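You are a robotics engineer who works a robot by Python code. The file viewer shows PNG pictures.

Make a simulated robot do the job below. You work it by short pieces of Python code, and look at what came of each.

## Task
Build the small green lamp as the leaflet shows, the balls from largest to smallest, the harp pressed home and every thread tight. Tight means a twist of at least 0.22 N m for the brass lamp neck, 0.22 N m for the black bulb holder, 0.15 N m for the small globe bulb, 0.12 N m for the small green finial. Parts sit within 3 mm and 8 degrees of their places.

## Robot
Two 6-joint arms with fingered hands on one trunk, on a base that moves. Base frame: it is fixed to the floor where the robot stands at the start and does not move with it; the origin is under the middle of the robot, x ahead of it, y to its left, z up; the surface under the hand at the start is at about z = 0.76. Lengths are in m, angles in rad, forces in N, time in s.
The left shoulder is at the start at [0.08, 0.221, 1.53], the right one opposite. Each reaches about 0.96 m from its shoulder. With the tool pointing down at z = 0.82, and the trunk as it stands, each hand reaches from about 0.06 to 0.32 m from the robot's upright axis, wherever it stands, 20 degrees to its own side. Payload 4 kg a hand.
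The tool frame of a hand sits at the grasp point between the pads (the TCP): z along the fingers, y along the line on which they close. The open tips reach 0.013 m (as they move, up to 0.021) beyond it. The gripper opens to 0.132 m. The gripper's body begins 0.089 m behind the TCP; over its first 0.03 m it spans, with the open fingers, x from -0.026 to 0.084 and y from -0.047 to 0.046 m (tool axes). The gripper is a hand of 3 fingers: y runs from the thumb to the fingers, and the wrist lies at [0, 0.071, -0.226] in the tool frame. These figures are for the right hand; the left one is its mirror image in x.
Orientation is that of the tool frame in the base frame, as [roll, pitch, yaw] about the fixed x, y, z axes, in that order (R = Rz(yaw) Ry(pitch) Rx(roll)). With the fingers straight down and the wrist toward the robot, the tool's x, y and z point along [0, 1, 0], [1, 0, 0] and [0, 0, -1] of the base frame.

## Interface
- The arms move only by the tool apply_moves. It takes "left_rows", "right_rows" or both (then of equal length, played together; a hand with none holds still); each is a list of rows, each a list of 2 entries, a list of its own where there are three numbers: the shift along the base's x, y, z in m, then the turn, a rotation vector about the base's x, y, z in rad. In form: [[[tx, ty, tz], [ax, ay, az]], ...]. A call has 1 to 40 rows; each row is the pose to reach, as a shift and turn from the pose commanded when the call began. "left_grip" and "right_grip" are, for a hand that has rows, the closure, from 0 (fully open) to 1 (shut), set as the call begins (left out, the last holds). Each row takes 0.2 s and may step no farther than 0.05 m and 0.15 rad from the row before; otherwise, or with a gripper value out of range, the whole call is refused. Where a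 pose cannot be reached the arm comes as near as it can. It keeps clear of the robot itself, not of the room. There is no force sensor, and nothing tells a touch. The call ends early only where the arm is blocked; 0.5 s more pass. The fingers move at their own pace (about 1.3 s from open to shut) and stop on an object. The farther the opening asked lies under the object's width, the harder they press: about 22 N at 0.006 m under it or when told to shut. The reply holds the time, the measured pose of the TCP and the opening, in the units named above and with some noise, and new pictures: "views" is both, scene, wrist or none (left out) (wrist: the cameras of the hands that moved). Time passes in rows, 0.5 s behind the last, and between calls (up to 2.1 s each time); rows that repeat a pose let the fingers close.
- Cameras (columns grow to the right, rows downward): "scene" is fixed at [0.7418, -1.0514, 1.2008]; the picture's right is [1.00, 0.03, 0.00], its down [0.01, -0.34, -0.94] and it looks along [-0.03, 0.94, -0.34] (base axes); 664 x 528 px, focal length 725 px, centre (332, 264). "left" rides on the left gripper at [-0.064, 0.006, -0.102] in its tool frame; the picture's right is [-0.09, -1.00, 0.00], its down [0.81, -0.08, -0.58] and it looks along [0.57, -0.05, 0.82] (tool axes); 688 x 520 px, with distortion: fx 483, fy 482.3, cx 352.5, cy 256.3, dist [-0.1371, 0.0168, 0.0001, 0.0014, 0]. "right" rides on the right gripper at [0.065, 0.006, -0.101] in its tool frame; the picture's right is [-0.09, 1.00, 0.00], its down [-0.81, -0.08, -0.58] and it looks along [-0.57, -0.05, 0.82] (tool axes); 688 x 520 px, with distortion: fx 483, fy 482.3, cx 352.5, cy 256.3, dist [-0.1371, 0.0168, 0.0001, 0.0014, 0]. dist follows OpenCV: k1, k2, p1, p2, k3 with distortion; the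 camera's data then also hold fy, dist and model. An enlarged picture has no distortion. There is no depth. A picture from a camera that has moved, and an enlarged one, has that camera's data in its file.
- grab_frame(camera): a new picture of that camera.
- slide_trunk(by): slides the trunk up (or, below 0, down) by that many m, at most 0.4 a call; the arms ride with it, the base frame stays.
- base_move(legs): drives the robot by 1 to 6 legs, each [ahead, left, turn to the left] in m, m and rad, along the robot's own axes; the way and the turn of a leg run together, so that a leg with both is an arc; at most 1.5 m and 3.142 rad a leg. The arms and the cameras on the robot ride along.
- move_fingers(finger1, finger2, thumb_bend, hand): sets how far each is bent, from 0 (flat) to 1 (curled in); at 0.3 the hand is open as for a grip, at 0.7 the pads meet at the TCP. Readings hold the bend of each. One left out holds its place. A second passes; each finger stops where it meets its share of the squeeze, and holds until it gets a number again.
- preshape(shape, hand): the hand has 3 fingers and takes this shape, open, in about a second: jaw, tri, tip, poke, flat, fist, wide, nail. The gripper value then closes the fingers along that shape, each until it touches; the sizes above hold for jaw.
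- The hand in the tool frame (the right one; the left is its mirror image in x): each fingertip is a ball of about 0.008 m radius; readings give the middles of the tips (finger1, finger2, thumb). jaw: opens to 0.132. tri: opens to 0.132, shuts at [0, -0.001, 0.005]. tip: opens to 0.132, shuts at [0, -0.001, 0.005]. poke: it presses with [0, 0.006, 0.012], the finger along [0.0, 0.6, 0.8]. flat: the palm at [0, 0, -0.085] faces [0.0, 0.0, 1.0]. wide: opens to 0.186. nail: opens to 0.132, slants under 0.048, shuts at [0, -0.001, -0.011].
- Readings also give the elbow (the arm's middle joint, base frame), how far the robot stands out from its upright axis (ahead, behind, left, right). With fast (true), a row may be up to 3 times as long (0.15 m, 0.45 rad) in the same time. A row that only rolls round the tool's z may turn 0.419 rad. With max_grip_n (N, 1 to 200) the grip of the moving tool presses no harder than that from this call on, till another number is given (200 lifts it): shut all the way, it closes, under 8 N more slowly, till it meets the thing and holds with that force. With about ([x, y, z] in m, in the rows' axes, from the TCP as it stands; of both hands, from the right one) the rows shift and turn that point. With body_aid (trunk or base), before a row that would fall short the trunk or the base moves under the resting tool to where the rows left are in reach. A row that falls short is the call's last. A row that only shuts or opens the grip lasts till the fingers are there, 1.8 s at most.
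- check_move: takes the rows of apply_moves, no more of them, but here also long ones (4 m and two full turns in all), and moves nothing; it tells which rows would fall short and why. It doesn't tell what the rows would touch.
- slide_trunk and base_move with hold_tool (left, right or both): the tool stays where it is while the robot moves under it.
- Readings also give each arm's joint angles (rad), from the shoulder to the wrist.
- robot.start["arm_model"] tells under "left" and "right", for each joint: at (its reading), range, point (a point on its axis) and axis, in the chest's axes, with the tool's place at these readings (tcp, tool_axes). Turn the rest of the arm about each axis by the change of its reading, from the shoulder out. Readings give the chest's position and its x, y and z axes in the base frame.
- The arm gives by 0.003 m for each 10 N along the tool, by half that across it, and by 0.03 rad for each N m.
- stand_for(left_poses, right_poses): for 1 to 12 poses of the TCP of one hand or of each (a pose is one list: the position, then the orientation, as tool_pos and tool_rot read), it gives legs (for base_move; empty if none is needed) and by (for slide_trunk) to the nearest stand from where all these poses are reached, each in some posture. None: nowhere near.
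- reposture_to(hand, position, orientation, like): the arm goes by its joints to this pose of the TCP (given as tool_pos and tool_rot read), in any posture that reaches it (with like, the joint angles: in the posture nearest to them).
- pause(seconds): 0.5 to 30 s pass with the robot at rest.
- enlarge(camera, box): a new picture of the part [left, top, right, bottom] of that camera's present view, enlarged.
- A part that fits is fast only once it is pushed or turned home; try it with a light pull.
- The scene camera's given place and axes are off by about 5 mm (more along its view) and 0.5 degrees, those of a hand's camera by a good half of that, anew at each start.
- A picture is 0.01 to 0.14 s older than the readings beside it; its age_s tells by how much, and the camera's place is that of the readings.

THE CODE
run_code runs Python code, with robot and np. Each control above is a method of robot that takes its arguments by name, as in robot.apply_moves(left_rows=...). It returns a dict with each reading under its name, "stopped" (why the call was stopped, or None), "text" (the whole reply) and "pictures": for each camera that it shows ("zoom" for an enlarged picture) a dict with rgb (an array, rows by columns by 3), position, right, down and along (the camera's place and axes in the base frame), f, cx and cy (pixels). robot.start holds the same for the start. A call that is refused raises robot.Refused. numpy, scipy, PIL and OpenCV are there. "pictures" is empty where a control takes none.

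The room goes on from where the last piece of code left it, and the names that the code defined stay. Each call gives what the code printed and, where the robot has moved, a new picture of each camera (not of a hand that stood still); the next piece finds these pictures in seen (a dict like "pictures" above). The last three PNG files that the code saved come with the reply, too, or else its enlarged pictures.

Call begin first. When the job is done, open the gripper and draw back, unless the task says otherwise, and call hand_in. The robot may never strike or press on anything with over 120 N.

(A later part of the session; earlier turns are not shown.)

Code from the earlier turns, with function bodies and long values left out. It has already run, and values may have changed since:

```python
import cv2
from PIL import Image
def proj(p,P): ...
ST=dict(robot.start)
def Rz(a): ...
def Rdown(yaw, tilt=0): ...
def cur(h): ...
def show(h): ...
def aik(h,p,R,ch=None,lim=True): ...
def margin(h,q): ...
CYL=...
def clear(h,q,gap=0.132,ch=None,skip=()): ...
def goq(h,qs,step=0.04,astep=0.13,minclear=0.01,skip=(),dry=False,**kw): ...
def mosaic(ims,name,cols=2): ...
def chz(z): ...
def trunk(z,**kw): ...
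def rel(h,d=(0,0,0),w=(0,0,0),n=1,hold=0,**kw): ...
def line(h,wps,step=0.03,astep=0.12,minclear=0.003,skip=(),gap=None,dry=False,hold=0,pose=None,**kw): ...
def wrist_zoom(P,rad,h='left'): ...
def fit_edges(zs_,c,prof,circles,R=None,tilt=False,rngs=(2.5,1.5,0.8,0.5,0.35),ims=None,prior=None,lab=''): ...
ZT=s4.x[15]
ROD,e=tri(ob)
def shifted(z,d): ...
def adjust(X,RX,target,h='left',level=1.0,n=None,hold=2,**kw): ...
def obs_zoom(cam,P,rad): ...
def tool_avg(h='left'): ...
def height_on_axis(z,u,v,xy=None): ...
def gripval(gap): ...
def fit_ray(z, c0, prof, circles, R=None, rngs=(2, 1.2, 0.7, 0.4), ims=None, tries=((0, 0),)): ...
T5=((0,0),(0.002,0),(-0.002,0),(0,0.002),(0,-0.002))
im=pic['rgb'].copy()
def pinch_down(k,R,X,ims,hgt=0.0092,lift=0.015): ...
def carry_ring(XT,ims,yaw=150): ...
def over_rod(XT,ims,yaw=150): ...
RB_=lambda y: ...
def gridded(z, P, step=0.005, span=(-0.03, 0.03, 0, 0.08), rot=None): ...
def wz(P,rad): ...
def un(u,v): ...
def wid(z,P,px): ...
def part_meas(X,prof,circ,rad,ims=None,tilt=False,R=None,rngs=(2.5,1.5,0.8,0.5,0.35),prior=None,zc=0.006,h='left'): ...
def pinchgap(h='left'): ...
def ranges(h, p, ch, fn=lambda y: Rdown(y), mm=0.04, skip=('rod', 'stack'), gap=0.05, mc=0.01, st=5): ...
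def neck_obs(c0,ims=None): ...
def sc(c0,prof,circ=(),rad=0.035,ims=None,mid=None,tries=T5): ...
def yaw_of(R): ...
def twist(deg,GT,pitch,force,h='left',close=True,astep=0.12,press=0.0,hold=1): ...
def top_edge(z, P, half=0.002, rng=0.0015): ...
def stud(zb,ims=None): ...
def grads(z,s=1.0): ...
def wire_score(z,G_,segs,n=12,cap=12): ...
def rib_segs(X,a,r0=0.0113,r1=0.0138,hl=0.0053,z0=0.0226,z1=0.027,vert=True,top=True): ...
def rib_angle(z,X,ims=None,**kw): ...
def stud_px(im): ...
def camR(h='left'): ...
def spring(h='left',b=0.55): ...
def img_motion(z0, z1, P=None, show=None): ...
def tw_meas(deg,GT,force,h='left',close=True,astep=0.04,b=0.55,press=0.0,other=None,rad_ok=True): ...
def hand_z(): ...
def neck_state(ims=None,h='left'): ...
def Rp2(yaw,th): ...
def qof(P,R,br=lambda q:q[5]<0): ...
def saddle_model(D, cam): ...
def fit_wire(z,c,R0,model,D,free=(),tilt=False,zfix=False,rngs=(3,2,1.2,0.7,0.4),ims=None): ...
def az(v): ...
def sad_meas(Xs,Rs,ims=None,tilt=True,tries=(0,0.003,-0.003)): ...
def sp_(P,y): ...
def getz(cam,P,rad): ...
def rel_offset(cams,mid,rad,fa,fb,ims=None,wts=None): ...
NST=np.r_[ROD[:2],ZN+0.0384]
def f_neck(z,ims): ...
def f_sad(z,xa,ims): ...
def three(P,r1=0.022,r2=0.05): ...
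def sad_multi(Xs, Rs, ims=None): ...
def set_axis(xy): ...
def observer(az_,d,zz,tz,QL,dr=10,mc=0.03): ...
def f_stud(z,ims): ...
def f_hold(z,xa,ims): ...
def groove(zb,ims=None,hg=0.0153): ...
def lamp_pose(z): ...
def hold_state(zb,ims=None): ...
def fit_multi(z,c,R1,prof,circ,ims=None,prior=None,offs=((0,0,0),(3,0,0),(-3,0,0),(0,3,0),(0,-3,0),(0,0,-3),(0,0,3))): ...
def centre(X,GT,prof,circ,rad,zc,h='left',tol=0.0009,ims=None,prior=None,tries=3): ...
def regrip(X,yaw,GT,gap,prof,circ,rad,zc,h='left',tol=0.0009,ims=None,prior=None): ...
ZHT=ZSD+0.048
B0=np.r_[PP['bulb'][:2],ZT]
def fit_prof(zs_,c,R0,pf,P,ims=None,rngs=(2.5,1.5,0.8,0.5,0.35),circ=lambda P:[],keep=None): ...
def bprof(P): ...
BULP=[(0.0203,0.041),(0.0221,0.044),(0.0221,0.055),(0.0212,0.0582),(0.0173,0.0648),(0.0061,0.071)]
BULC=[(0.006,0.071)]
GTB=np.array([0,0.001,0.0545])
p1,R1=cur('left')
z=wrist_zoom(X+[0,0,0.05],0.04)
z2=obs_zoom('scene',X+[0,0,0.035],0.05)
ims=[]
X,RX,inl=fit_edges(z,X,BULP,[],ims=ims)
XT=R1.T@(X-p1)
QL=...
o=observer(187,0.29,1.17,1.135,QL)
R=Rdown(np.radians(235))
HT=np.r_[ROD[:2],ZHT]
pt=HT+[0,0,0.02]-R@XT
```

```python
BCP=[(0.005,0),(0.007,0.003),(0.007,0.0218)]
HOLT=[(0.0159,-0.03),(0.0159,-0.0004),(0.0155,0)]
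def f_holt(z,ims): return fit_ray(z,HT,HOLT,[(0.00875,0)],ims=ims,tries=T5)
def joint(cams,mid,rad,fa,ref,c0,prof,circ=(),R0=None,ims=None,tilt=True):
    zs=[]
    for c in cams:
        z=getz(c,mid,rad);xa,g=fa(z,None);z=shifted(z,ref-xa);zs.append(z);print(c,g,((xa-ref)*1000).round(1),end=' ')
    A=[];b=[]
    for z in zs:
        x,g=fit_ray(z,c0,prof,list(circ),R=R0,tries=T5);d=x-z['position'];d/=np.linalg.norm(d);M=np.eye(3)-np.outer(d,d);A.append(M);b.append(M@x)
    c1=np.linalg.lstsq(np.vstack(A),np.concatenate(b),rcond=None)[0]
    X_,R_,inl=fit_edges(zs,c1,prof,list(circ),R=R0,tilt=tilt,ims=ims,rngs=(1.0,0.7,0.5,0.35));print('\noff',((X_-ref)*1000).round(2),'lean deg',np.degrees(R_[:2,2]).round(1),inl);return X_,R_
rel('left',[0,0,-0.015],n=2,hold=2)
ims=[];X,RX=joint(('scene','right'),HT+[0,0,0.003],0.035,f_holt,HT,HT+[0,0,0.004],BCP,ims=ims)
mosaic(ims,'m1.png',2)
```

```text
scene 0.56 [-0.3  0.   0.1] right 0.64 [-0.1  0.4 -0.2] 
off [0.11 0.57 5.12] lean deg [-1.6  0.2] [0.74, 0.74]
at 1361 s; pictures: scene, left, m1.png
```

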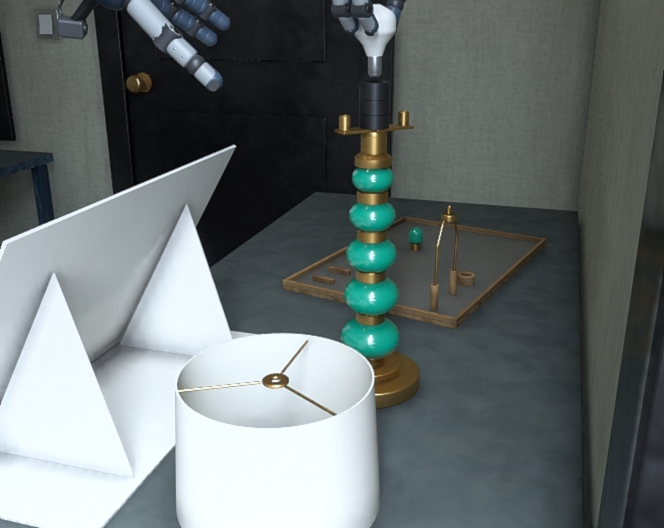

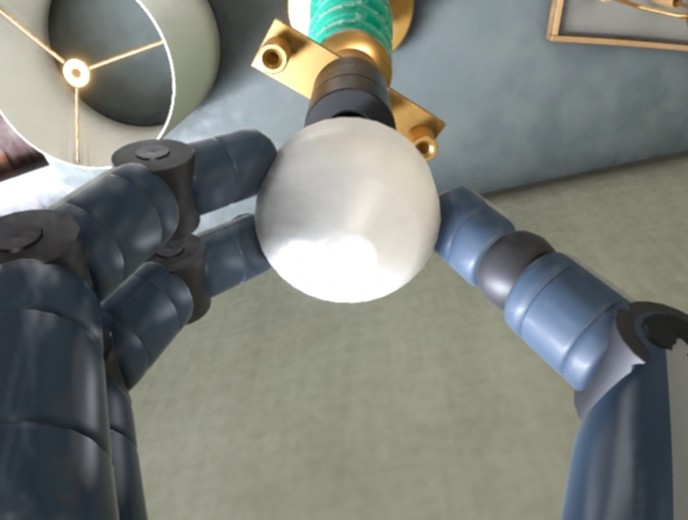

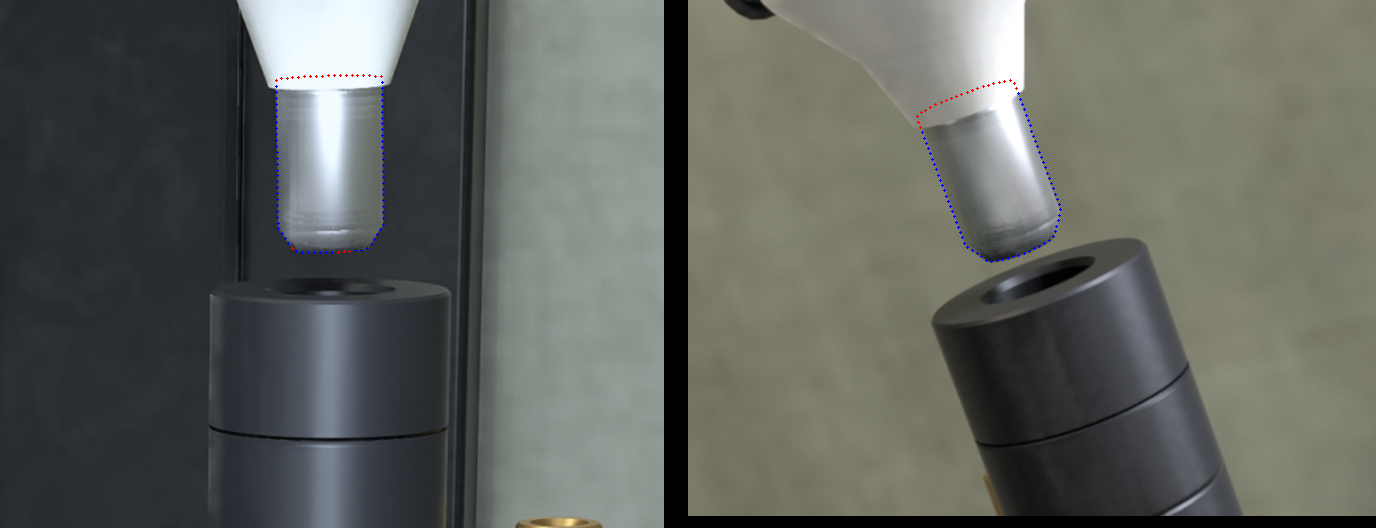

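```python
adjust(X,RX,HT+[0,0,0.002],n=2)
ims=[];X,RX=joint(('scene','right'),HT+[0,0,0.003],0.035,f_holt,HT,HT+[0,0,0.002],BCP,ims=ims)
def bulb_z(zb,ims=None):
    z=obs_zoom('scene',HT+[0,0,0.003],0.035)
    if ims is not None: ims.append(z['rgb'])
    hg=0.0212;o=[]
    for dx in(-0.005,0.0045):
        P=np.r_[ROD[0]+dx,ROD[1]-0.006,zb+hg];uv=proj(z,P);v0=int(uv[1])-20
        g=cv2.GaussianBlur(z['rgb'].astype(np.float32),(0,0),1.0)[v0:v0+41,int(uv[0])-4:int(uv[0])+5].mean((1,2));d=-np.diff(g);k=int(np.argmax(d[1:-1]>0.5*d.max()))+1
        while k<len(d)-2 and d[k+1]>d[k]: k+=1
        v=v0+k+0.5+0.5*(d[k-1]-d[k+1])/(d[k-1]-2*d[k]+d[k+1]);o.append(height_on_axis(z,uv[0],v,P[:2])-hg)
    return np.mean(o)
zb=bulb_z(X[2]);print((zb-ZHT)*1000);cmd=zb;dxy=(HT-X)*[1,1,0]*0.7;assert np.linalg.norm(dxy)<0.0012;ims=[]
for k in range(12):
    d=0.004 if k<2 else 0.0017
    rel('left',dxy+[0,0,-d] if k==0 else [0,0,-d],n=2,hold=1);cmd-=d
    zb=bulb_z(cmd+0.0005,ims);print('cmd %.1f'%((cmd-ZHT)*1000),'scene %.2f'%((zb-ZHT)*1000),ST['left_tool_rot'])
    if zb-cmd>0.0014: break
mosaic([ims[-1],np.rot90(obs_zoom('right',HT+[0,0,0.015],0.045)['rgb'],2)],'m1.png',2)
```

```text
scene 0.57 [-0.3  0.   0.1] right 0.59 [-0.1  0.4 -0.3] 
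off [ 0.04 -0.44  0.29] lean deg [ 0.1 -0.5] [0.78, 0.64]
1.9319532490733593
cmd -2.1 scene -1.63 [3.129, 0.027, -0.612]
cmd -6.1 scene -6.56 [3.129, 0.027, -0.612]
cmd -7.8 scene -8.20 [3.13, 0.024, -0.608]
cmd -9.5 scene -9.19 [3.129, 0.026, -0.611]
cmd -11.2 scene -9.19 [3.127, 0.024, -0.61]
at 1365 s; pictures: scene, left, m1.png
```

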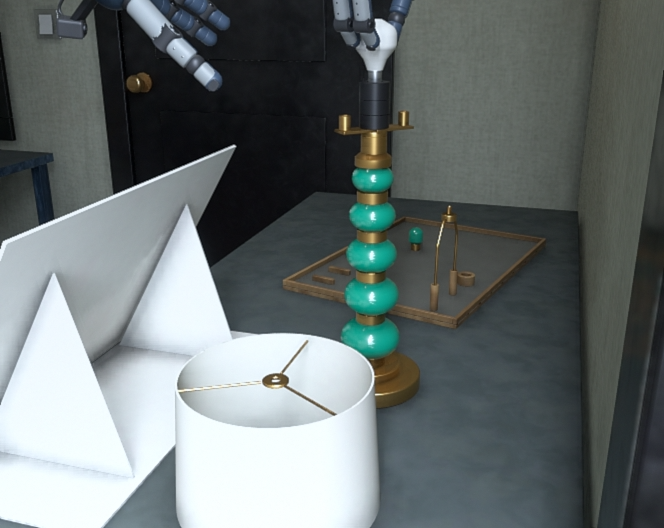

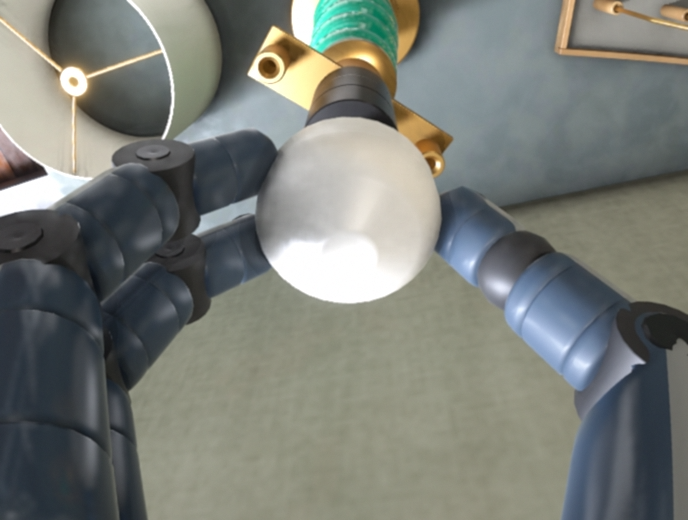

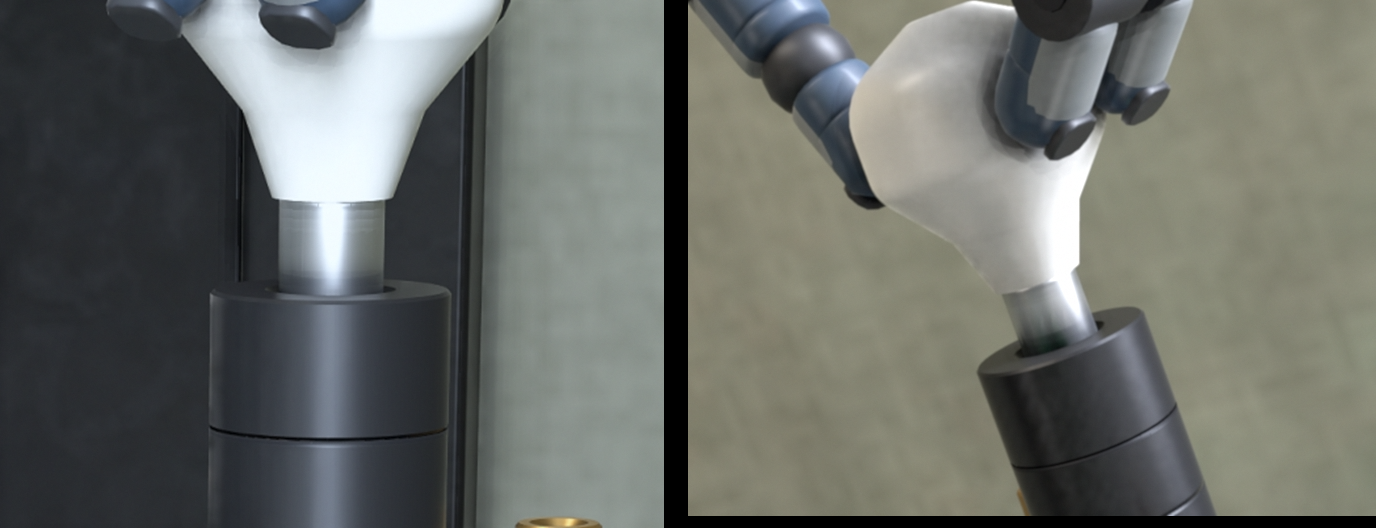

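```python
p1,R1=cur('left');ab=R1@np.array([0,0.0013,0.005]);pa,_=tool_avg();print((pa+ab-HT)*1000)
rel('left',[0,0,-0.0005],w=[0,0,-np.radians(80)],n=12,hold=2,about=ab.tolist())
ims=[];z0=zb;zb=bulb_z(zb-0.0005,ims);print('scene %.2f sank %.2f'%((zb-ZHT)*1000,(z0-zb)*1000))
rel('left',[0,0,0.003],n=2,hold=1);z1=bulb_z(zb,ims);print('after pull %.2f'%((z1-ZHT)*1000))
rel('left',[0,0,-0.0015],n=2,hold=1);z1=bulb_z(zb);print('back %.2f'%((z1-ZHT)*1000))
mosaic(ims,'m1.png',2)
```

```text
[ 1.0891 -0.2268 42.0272]
scene -9.80 sank 0.61
after pull -9.79
back -9.80
at 1370 s; pictures: scene, left, m1.png
```

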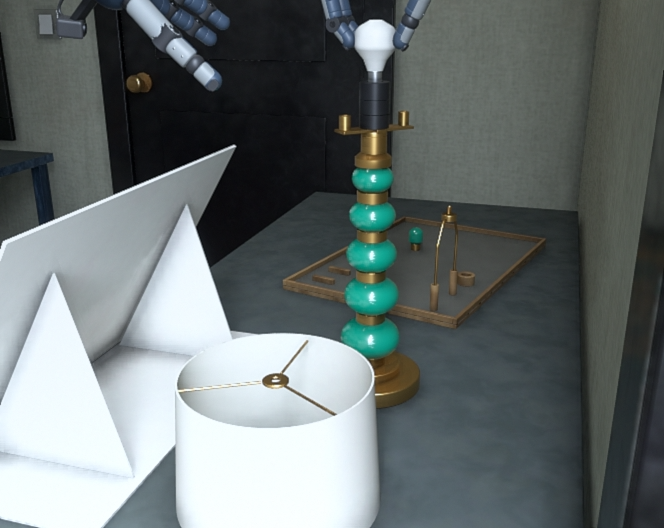

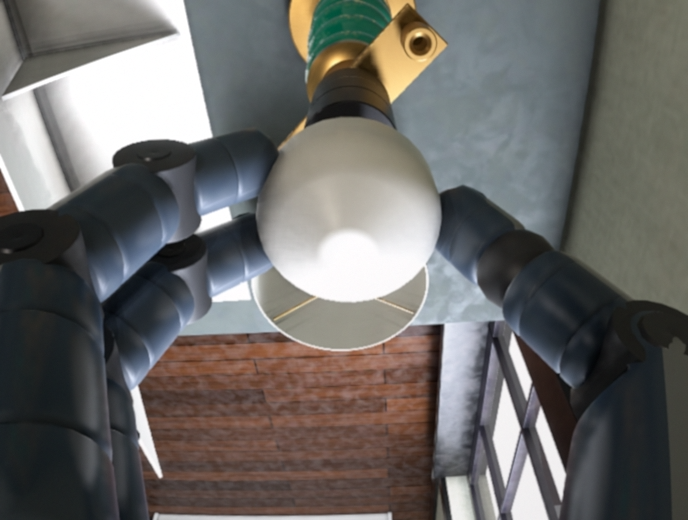

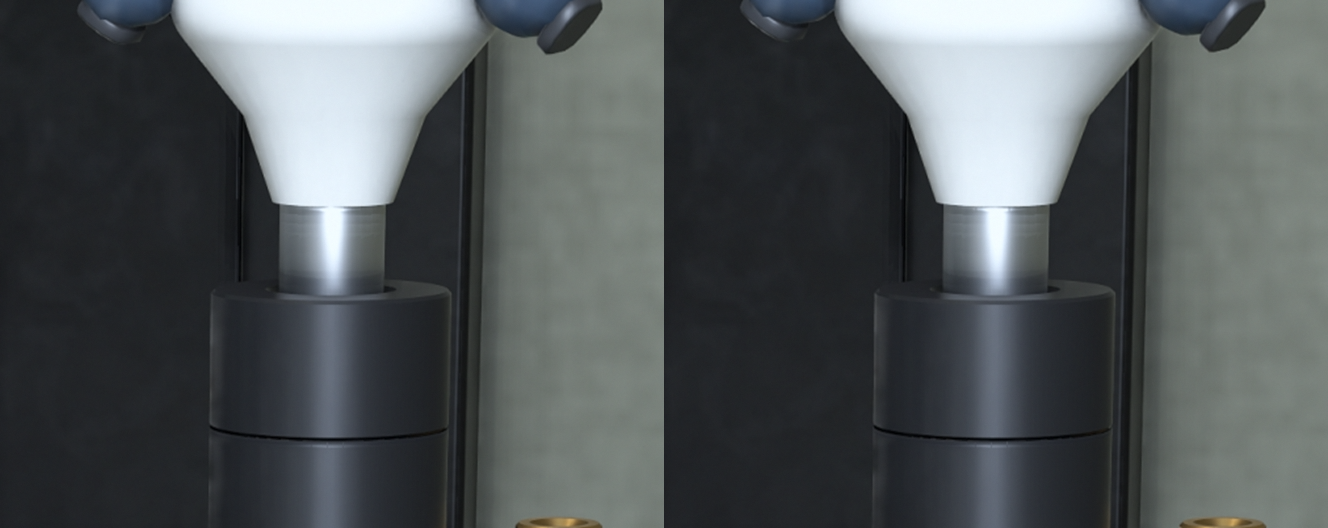

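```python
rel('left',hold=3,grip=gripval(0.06))
B1=np.r_[ROD[:2],zb];z=obs_zoom('scene',B1+[0,0,0.045],0.035)
g=cv2.GaussianBlur(z['rgb'].astype(np.float32),(0,0),0.8).min(2);prof=[]
for hz in np.arange(0.030,0.0735,0.002):
    uv=proj(z,B1+[0,0,hz]);row=g[int(round(uv[1]))];u0=int(uv[0])
    if row[u0]<150: continue
    l=u0
    while row[l]>130 and l>0: l-=1
    r=u0
    while row[r]>130 and r<len(row)-1: r+=1
    s=z['f']/((B1+[0,0,hz]-z['position'])@z['along']);prof.append((round(hz*1000),round((uv[0]-l-0.5)/s*1000,1),round((r-0.5-uv[0])/s*1000,1)))
print(prof)
ims=[];zw=wrist_zoom(B1+[0,0,0.052],0.04);p1,R1=cur('left');Xm,inl=fit_multi(zw,p1+R1@GTB,R1,BULP,[],ims=ims);pa,_=tool_avg();print((Xm+pa-p1-B1)*1000,inl)
mosaic([z['rgb'],ims[0]],'m1.png',2)
```

```text
[(30, np.float64(10.9), np.float64(9.5)), (32, np.float64(11.4), np.float64(10.0)), (34, np.float64(12.9), np.float64(11.3)), (36, np.float64(14.3), np.float64(12.6)), (38, np.float64(15.8), np.float64(13.7)), (40, np.float64(17.3), np.float64(14.5)), (42, np.float64(19.0), np.float64(16.3)), (44, np.float64(20.8), np.float64(19.0)), (46, np.float64(21.9), np.float64(20.3)), (48, np.float64(22.0), np.float64(20.7)), (50, np.float64(22.0), np.float64(20.6)), (52, np.float64(22.1), np.float64(20.6)), (54, np.float64(22.1), np.float64(20.5)), (56, np.float64(22.0), np.float64(20.6)), (58, np.float64(21.8), np.float64(21.2)), (60, np.float64(21.2), np.float64(20.7)), (62, np.float64(20.0), np.float64(19.6)), (64, np.float64(18.5), np.float64(18.1)), (66, np.float64(15.8), np.float64(15.4)), (68, np.float64(12.3), np.float64(12.0)), (70, np.float64(8.8), np.float64(8.3))]
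[-0.4209 -0.9453  0.7608] [0.8]
at 1371 s; pictures: scene, left, m1.png
```

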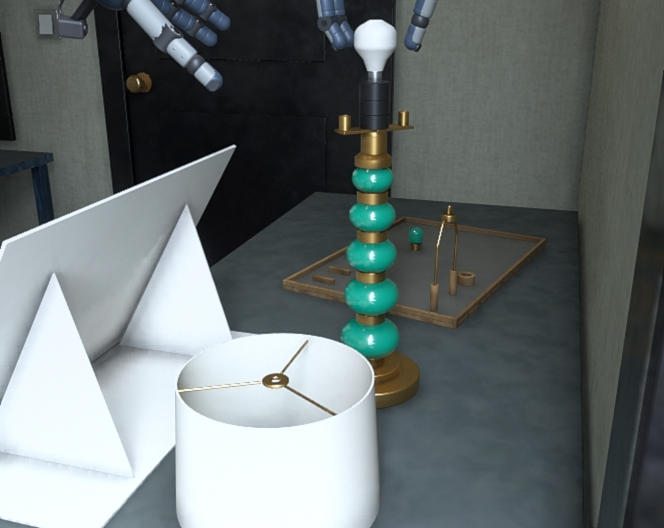

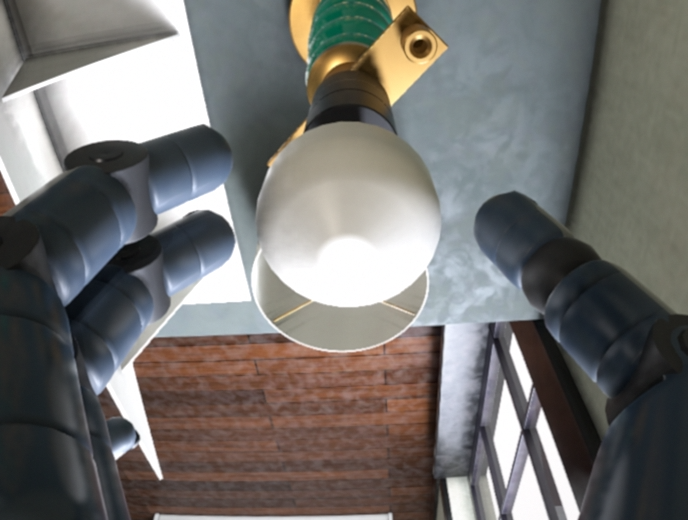

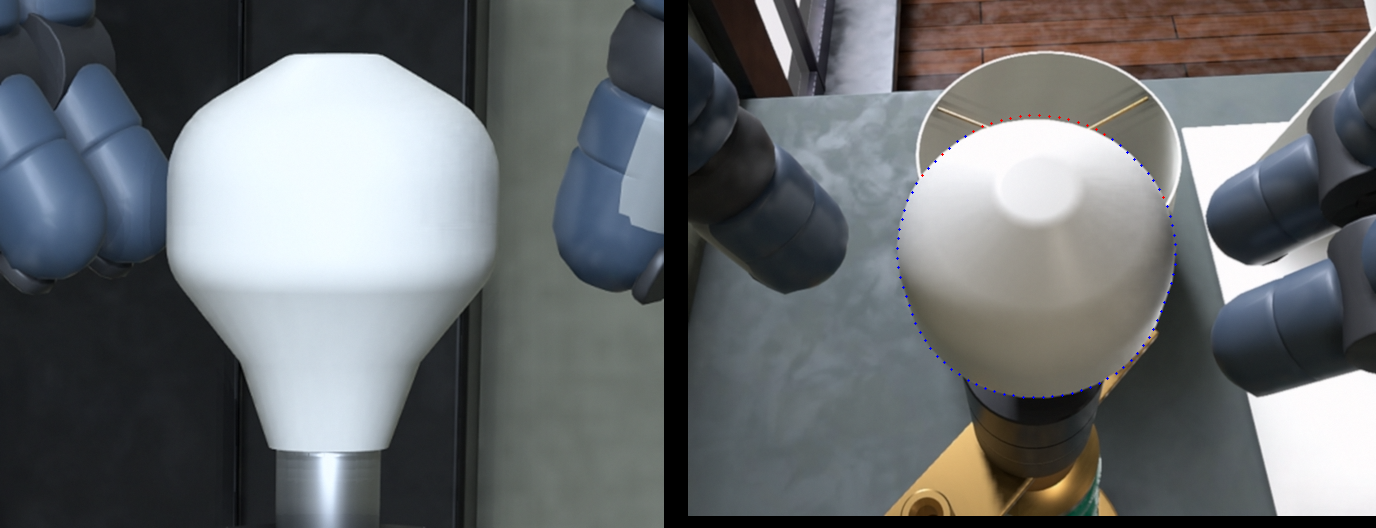

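```python
BULP=[(0.0172,0.040),(0.0206,0.044),(0.0218,0.0465),(0.0218,0.057),(0.0211,0.060),(0.0199,0.062),(0.0181,0.0642),(0.006,0.0715)];GTB=np.array([0,0.001,0.0563])
def lamp_state():
    z=obs_zoom('scene',NST+[0,0,0.008],0.035);return lamp_pose(z)
dx0,dr0=lamp_state();print(dx0,dr0);ims=[]
for k in range(10):
    Xm=regrip(np.r_[ROD[:2],zb+0.0003],238,GTB,0.058,BULP,[],0.04,0.052)
    twist(83,GTB,0.0028,6);z0=zb
    zb=bulb_z(zb-0.0006,ims);dx,dr=lamp_state();print('bulb %.2f sank %.2f lamp %.2f %.1f'%((zb-ZHT)*1000,(z0-zb)*1000,dx,dr))
    if not 0.00048<z0-zb<0.0009 or abs(dx-dx0)>1.5: break
mosaic(ims[-1:],'m1.png',1)
```

```text
-0.06224946665288035 -0.1212457427940066
grip off [ 0.1  0.1 -0.7] [0.91] 2 lag 0.0036 gap 0.0356 bulb -10.44 sank 0.64 lamp -0.13 -0.0
grip off [-0.6  0.4 -1.7] [0.92] 0 lag 0.0016 gap 0.0374 bulb -11.08 sank 0.64 lamp -0.13 -0.0
grip off [ 0.5 -0.2 -1.9] [0.91] 0 lag 0.0036 gap 0.0369 bulb -11.70 sank 0.63 lamp -0.14 -0.0
grip off [-0.2 -0.2 -0.4] [0.86] 1 lag -0.0004 gap 0.0362 bulb -12.35 sank 0.64 lamp -0.16 0.0
grip off [-0.3 -0.8 -0.2] [0.93] 2 lag 0.0016 gap 0.0360 bulb -12.99 sank 0.64 lamp -0.12 0.0
grip off [-0.6  0.1  0.1] [0.86] 0 lag 0.0026 gap 0.0354 bulb -13.63 sank 0.64 lamp -0.13 0.0
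grip off [-0.  -0.8  0.3] [0.9] 1 lag 0.0046 gap 0.0351 bulb -14.27 sank 0.64 lamp -0.13 0.0
grip off [ 0.5  0.1 -1.8] [0.9] 0 lag 0.0056 gap 0.0352 bulb -14.90 sank 0.63 lamp -0.21 -0.0
grip off [-0.5 -0.9 -0.8] [0.94] 2 lag 0.0046 gap 0.0359 bulb -15.52 sank 0.62 lamp -0.15 0.0
grip off [-0.1 -0.2 -0. ] [0.88] 2 lag 0.0016 gap 0.0359 bulb -16.17 sank 0.65 lamp -0.16 0.0
at 1464 s; pictures: scene, left, m1.png
```

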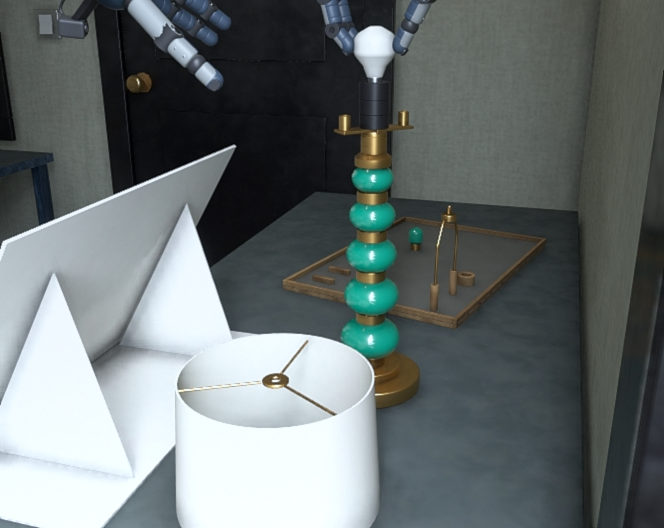

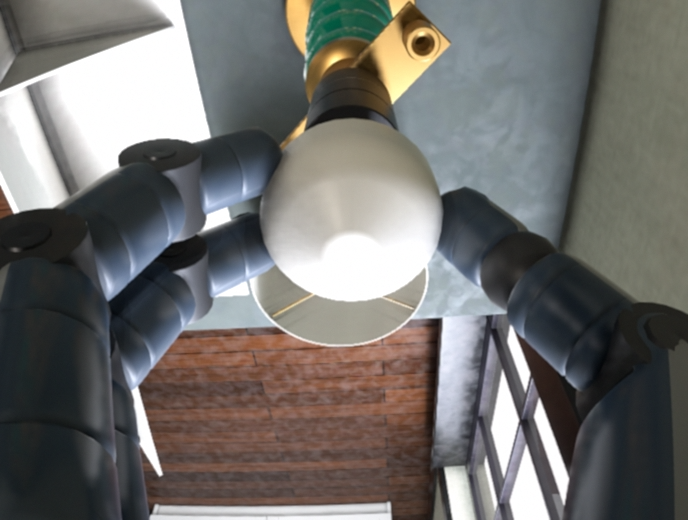

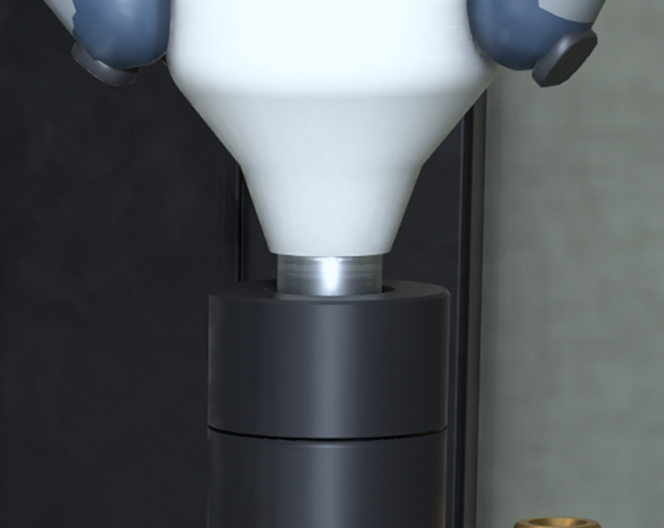

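```python
ims=[]
for k in range(9):
    Xm=regrip(np.r_[ROD[:2],zb+0.0003],238,GTB,0.058,BULP,[],0.04,0.052)
    twist(83,GTB,0.0028,5);z0=zb
    zb=bulb_z(zb-0.0006,ims);dx,dr=lamp_state();print('bulb %.2f sank %.2f lamp %.2f %.1f'%((zb-ZHT)*1000,(z0-zb)*1000,dx,dr))
    if not 0.00055<z0-zb<0.0009 or abs(dx-dx0)>1.5: break
mosaic(ims[-1:],'m1.png',1)
```

```text
grip off [-0.5 -0.  -0.8] [0.87] 1 lag 0.0016 gap 0.0359 bulb -16.79 sank 0.62 lamp -0.24 -0.1
grip off [ 0.8  0.5 -0.4] [0.9] 2 lag 0.0046 gap 0.0342 bulb -17.42 sank 0.63 lamp -0.18 -0.0
grip off [-0.3 -0.7  0.2] [0.9] 1 lag -0.0004 gap 0.0364 bulb -17.48 sank 0.06 lamp -0.14 -0.4
at 1493 s; pictures: scene, m1.png
```

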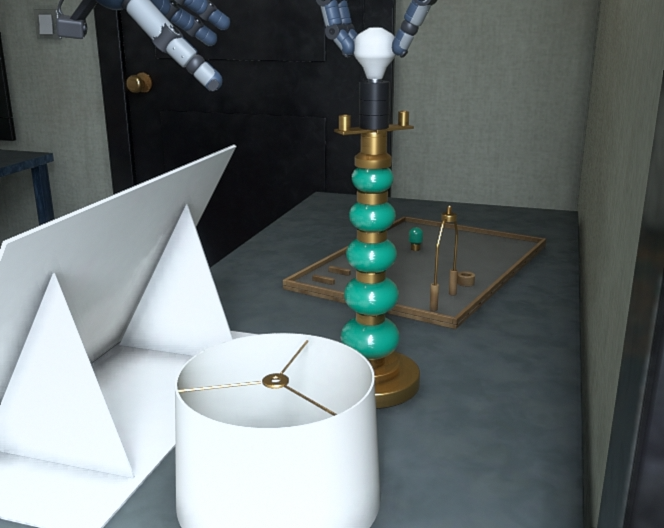

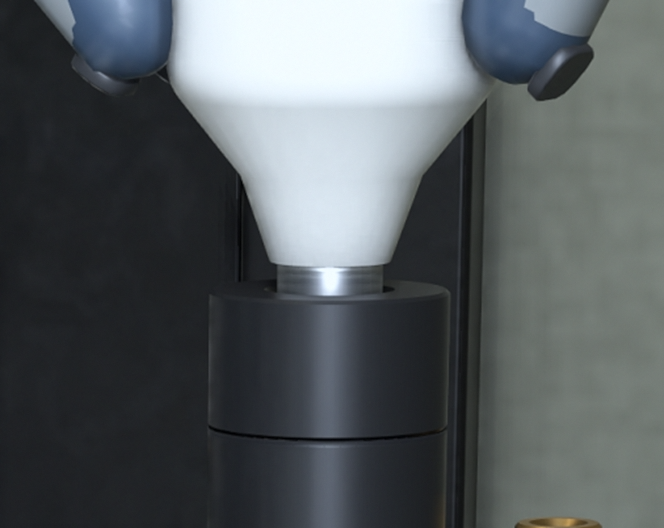

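```python
ims=[]
for F,deg in((5,10),(7,10),(9,10)):
    regrip(np.r_[ROD[:2],zb+0.0003],200,GTB,0.058,BULP,[],0.04,0.052,tol=0.0007);print()
    T=tw_meas(deg,GTB,F,astep=0.007,b=0.51);z0=zb;zb=bulb_z(zb,ims);dx,dr=lamp_state();print('bulb %.2f advance %.1f deg lamp %.2f %.1f'%((zb-ZHT)*1000,(z0-zb)/0.0028*360,dx,dr))
    if T>0.25 or abs(dx)>2: break
mosaic(ims[-1:],'m1.png',1)
```

```text
grip off [-0.3 -0.6 -1.2] [0.92] 1 
spring [ 0.0001  0.0014 -0.0044] later [-0.0005  0.0012 -0.0022] -> 0.15 / 0.07 Nm gap 0.0347
bulb -17.48 advance -0.1 deg lamp -0.13 -0.4
grip off [-0.9  0.  -0.6] [0.89] 2 
spring [ 0.0028 -0.0026 -0.0106] later [ 0.003  -0.0024 -0.0092] -> 0.35 / 0.31 Nm gap 0.0355
bulb -17.49 advance 0.4 deg lamp -0.12 -0.4
at 1520 s; pictures: scene, left, m1.png
```

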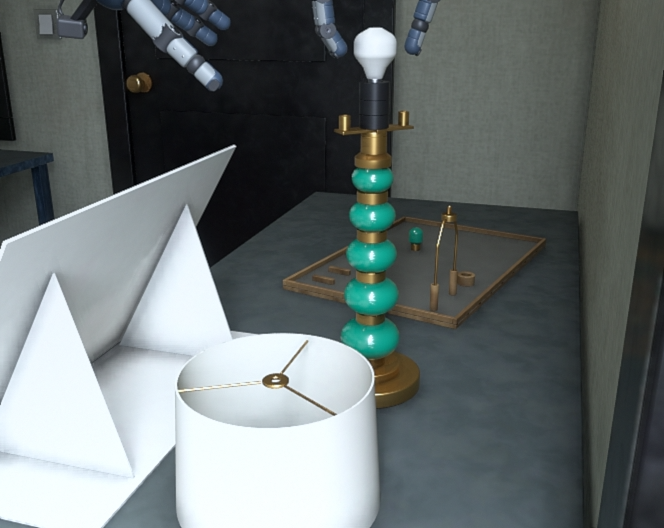

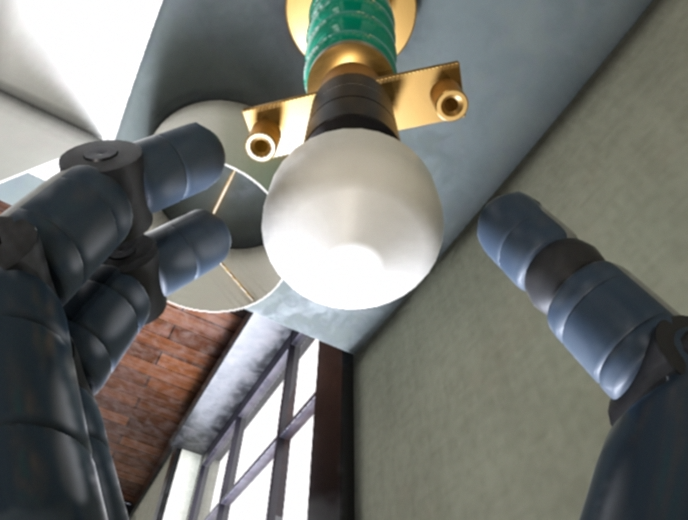

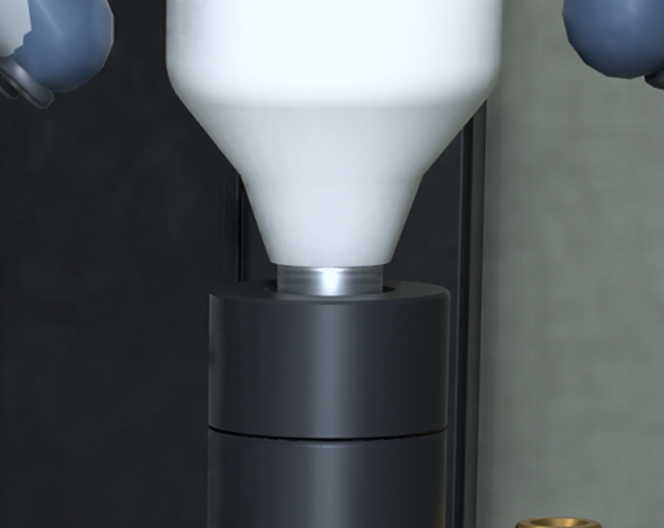

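```python
rel('left',[0,0,0.05],n=4)
ZB=zb;CYL['bulbL']=[ROD[0],ROD[1],0.022,ZB+0.072]
import os,glob
fs=sorted(glob.glob('/workdir/runs/start0/*_zoom.png'),key=lambda f:int(os.path.basename(f).split('_')[0]));print(len(fs),fs[-3:])
im=Image.open(fs[-1]);print(im.size,im.info)
```

```text
0 []
Traceback (most recent call last):
  File "code221", line 5, in <module>
    im=Image.open(fs[-1]);print(im.size,im.info)
                  ~~^^^^
IndexError: list index out of range
at 1521 s; pictures: scene, left
```

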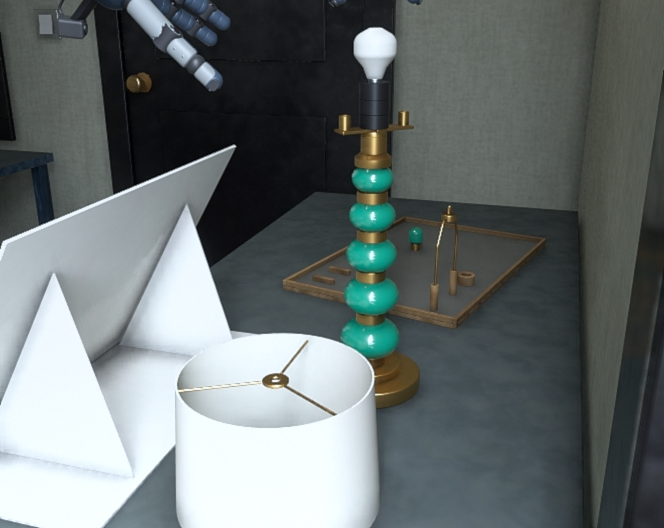

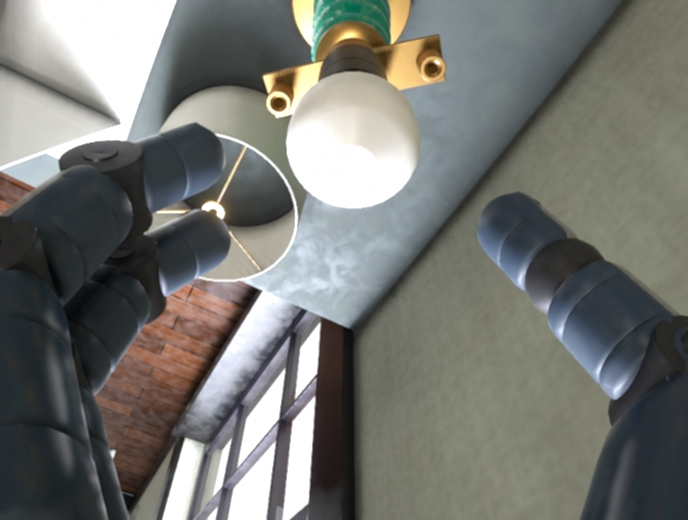

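```python
print(os.getcwd());fs=glob.glob('*.png');print(len(fs),sorted(fs)[:20])
ims=[obs_zoom('scene',np.r_[ROD[:2],zz],0.035)['rgb'] for zz in(1.02,0.965,0.91,0.85)];mosaic(ims,'m1.png',2)
```

```text
/workdir/runs/start0
6 ['cmp.png', 'l1.png', 'l2.png', 'l3.png', 'm1.png', 'z1.png']
at 1521 s; pictures: m1.png
```

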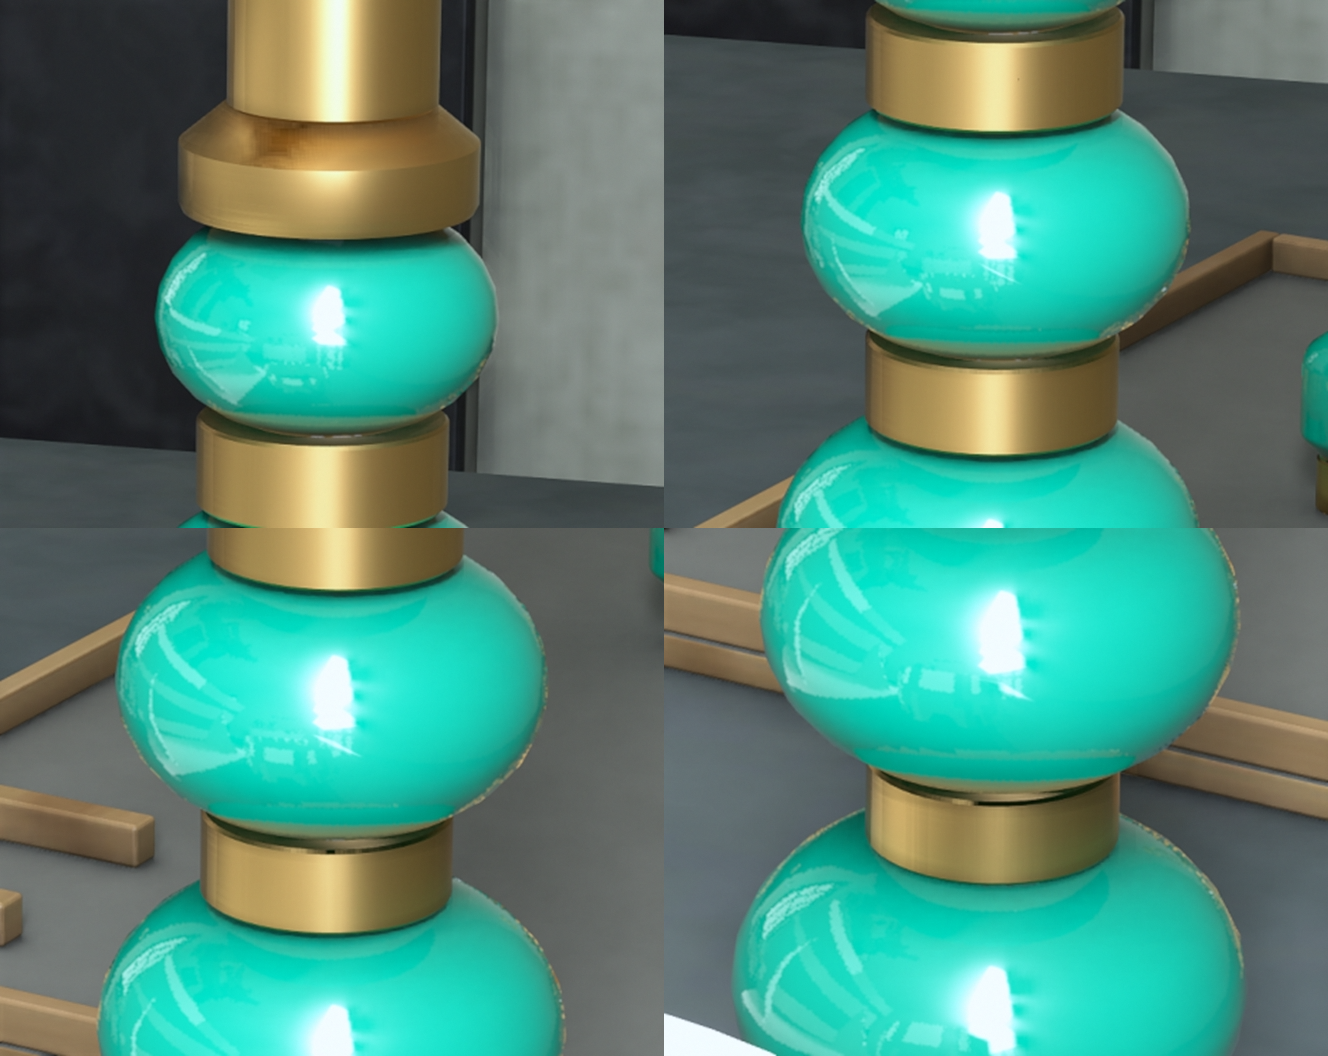

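```python
HUB=np.array([0.8777,-0.0135,0.9004]);GU=np.array([0,0.002,0.005])
HSK=('harp','harpA','harpB','harpA2','harpB2')
for zc in(1.40,1.45,1.49,1.53):
    R=Rdown(np.radians(150.1))
    for dz in(0,0.06):
        print(zc,dz,[(q.round(2).tolist(),clear('left',q,0.045,chz(zc),skip=HSK),round(margin('left',q),2)) for q in aik('left',HUB+[0,0,dz]-R@GU,R,chz(zc)) if q[5]<0])
for zc in(1.45,1.49,1.53,1.57):
    R=Rdown(np.radians(118))
    for zz in(1.20,1.25):
        print(zc,zz,[(q.round(2).tolist(),clear('left',q,0.045,chz(zc)),round(margin('left',q),2)) for q in aik('left',np.r_[ROD[:2],zz]-R@GU,R,chz(zc)) if q[5]<0])
```

```text
1.4 0 [([-0.01, 0.62, 0.0, 1.1, 0.17, -1.04, 2.88], (0.115, 'rim'), np.float64(0.12))]
1.4 0.06 [([-0.01, 0.64, 0.0, 1.24, 0.16, -1.2, 2.91], (0.122, 'wall'), np.float64(0.09))]
1.45 0 [([-0.01, 0.63, 0.0, 0.94, 0.19, -0.89, 2.85], (0.115, 'rim'), np.float64(0.15))]
1.45 0.06 [([-0.01, 0.62, 0.0, 1.13, 0.17, -1.07, 2.89], (0.122, 'wall'), np.float64(0.12))]
1.49 0 [([-0.01, 0.66, 0.0, 0.77, 0.21, -0.75, 2.81], (0.115, 'rim'), np.float64(0.19))]
1.49 0.06 [([-0.01, 0.62, 0.0, 1.01, 0.18, -0.96, 2.86], (0.122, 'wall'), np.float64(0.14))]
1.53 0 [([-0.01, 0.75, 0.0, 0.48, 0.28, -0.56, 2.73], (0.115, 'rim'), np.float64(0.27))]
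1.53 0.06 [([-0.01, 0.64, 0.0, 0.87, 0.2, -0.83, 2.83], (0.122, 'wall'), np.float64(0.17))]
1.45 1.2 [([-0.4, 0.92, 0.0, 1.31, 0.25, -1.56, 2.83], (0.023, 'bulbL'), np.float64(0.17))]
1.45 1.25 [([-0.4, 1.0, 0.0, 1.3, 0.25, -1.64, 2.85], (0.072, 'bulbL'), np.float64(0.15))]
1.49 1.2 [([-0.4, 0.86, 0.0, 1.29, 0.25, -1.5, 2.81], (0.023, 'bulbL'), np.float64(0.19))]
1.49 1.25 [([-0.4, 0.93, 0.0, 1.31, 0.25, -1.58, 2.84], (0.072, 'bulbL'), np.float64(0.17))]
1.53 1.2 [([-0.4, 0.81, 0.0, 1.26, 0.25, -1.42, 2.79], (0.023, 'bulbL'), np.float64(0.21))]
1.53 1.25 [([-0.4, 0.87, 0.0, 1.3, 0.25, -1.51, 2.82], (0.072, 'bulbL'), np.float64(0.18))]
1.57 1.2 [([-0.4, 0.77, 0.0, 1.22, 0.26, -1.34, 2.77], (0.023, 'bulbL'), np.float64(0.23))]
1.57 1.25 [([-0.4, 0.82, 0.0, 1.27, 0.25, -1.44, 2.8], (0.072, 'bulbL'), np.float64(0.2))]
at 1521 s; pictures: none, as the robot has not moved
```

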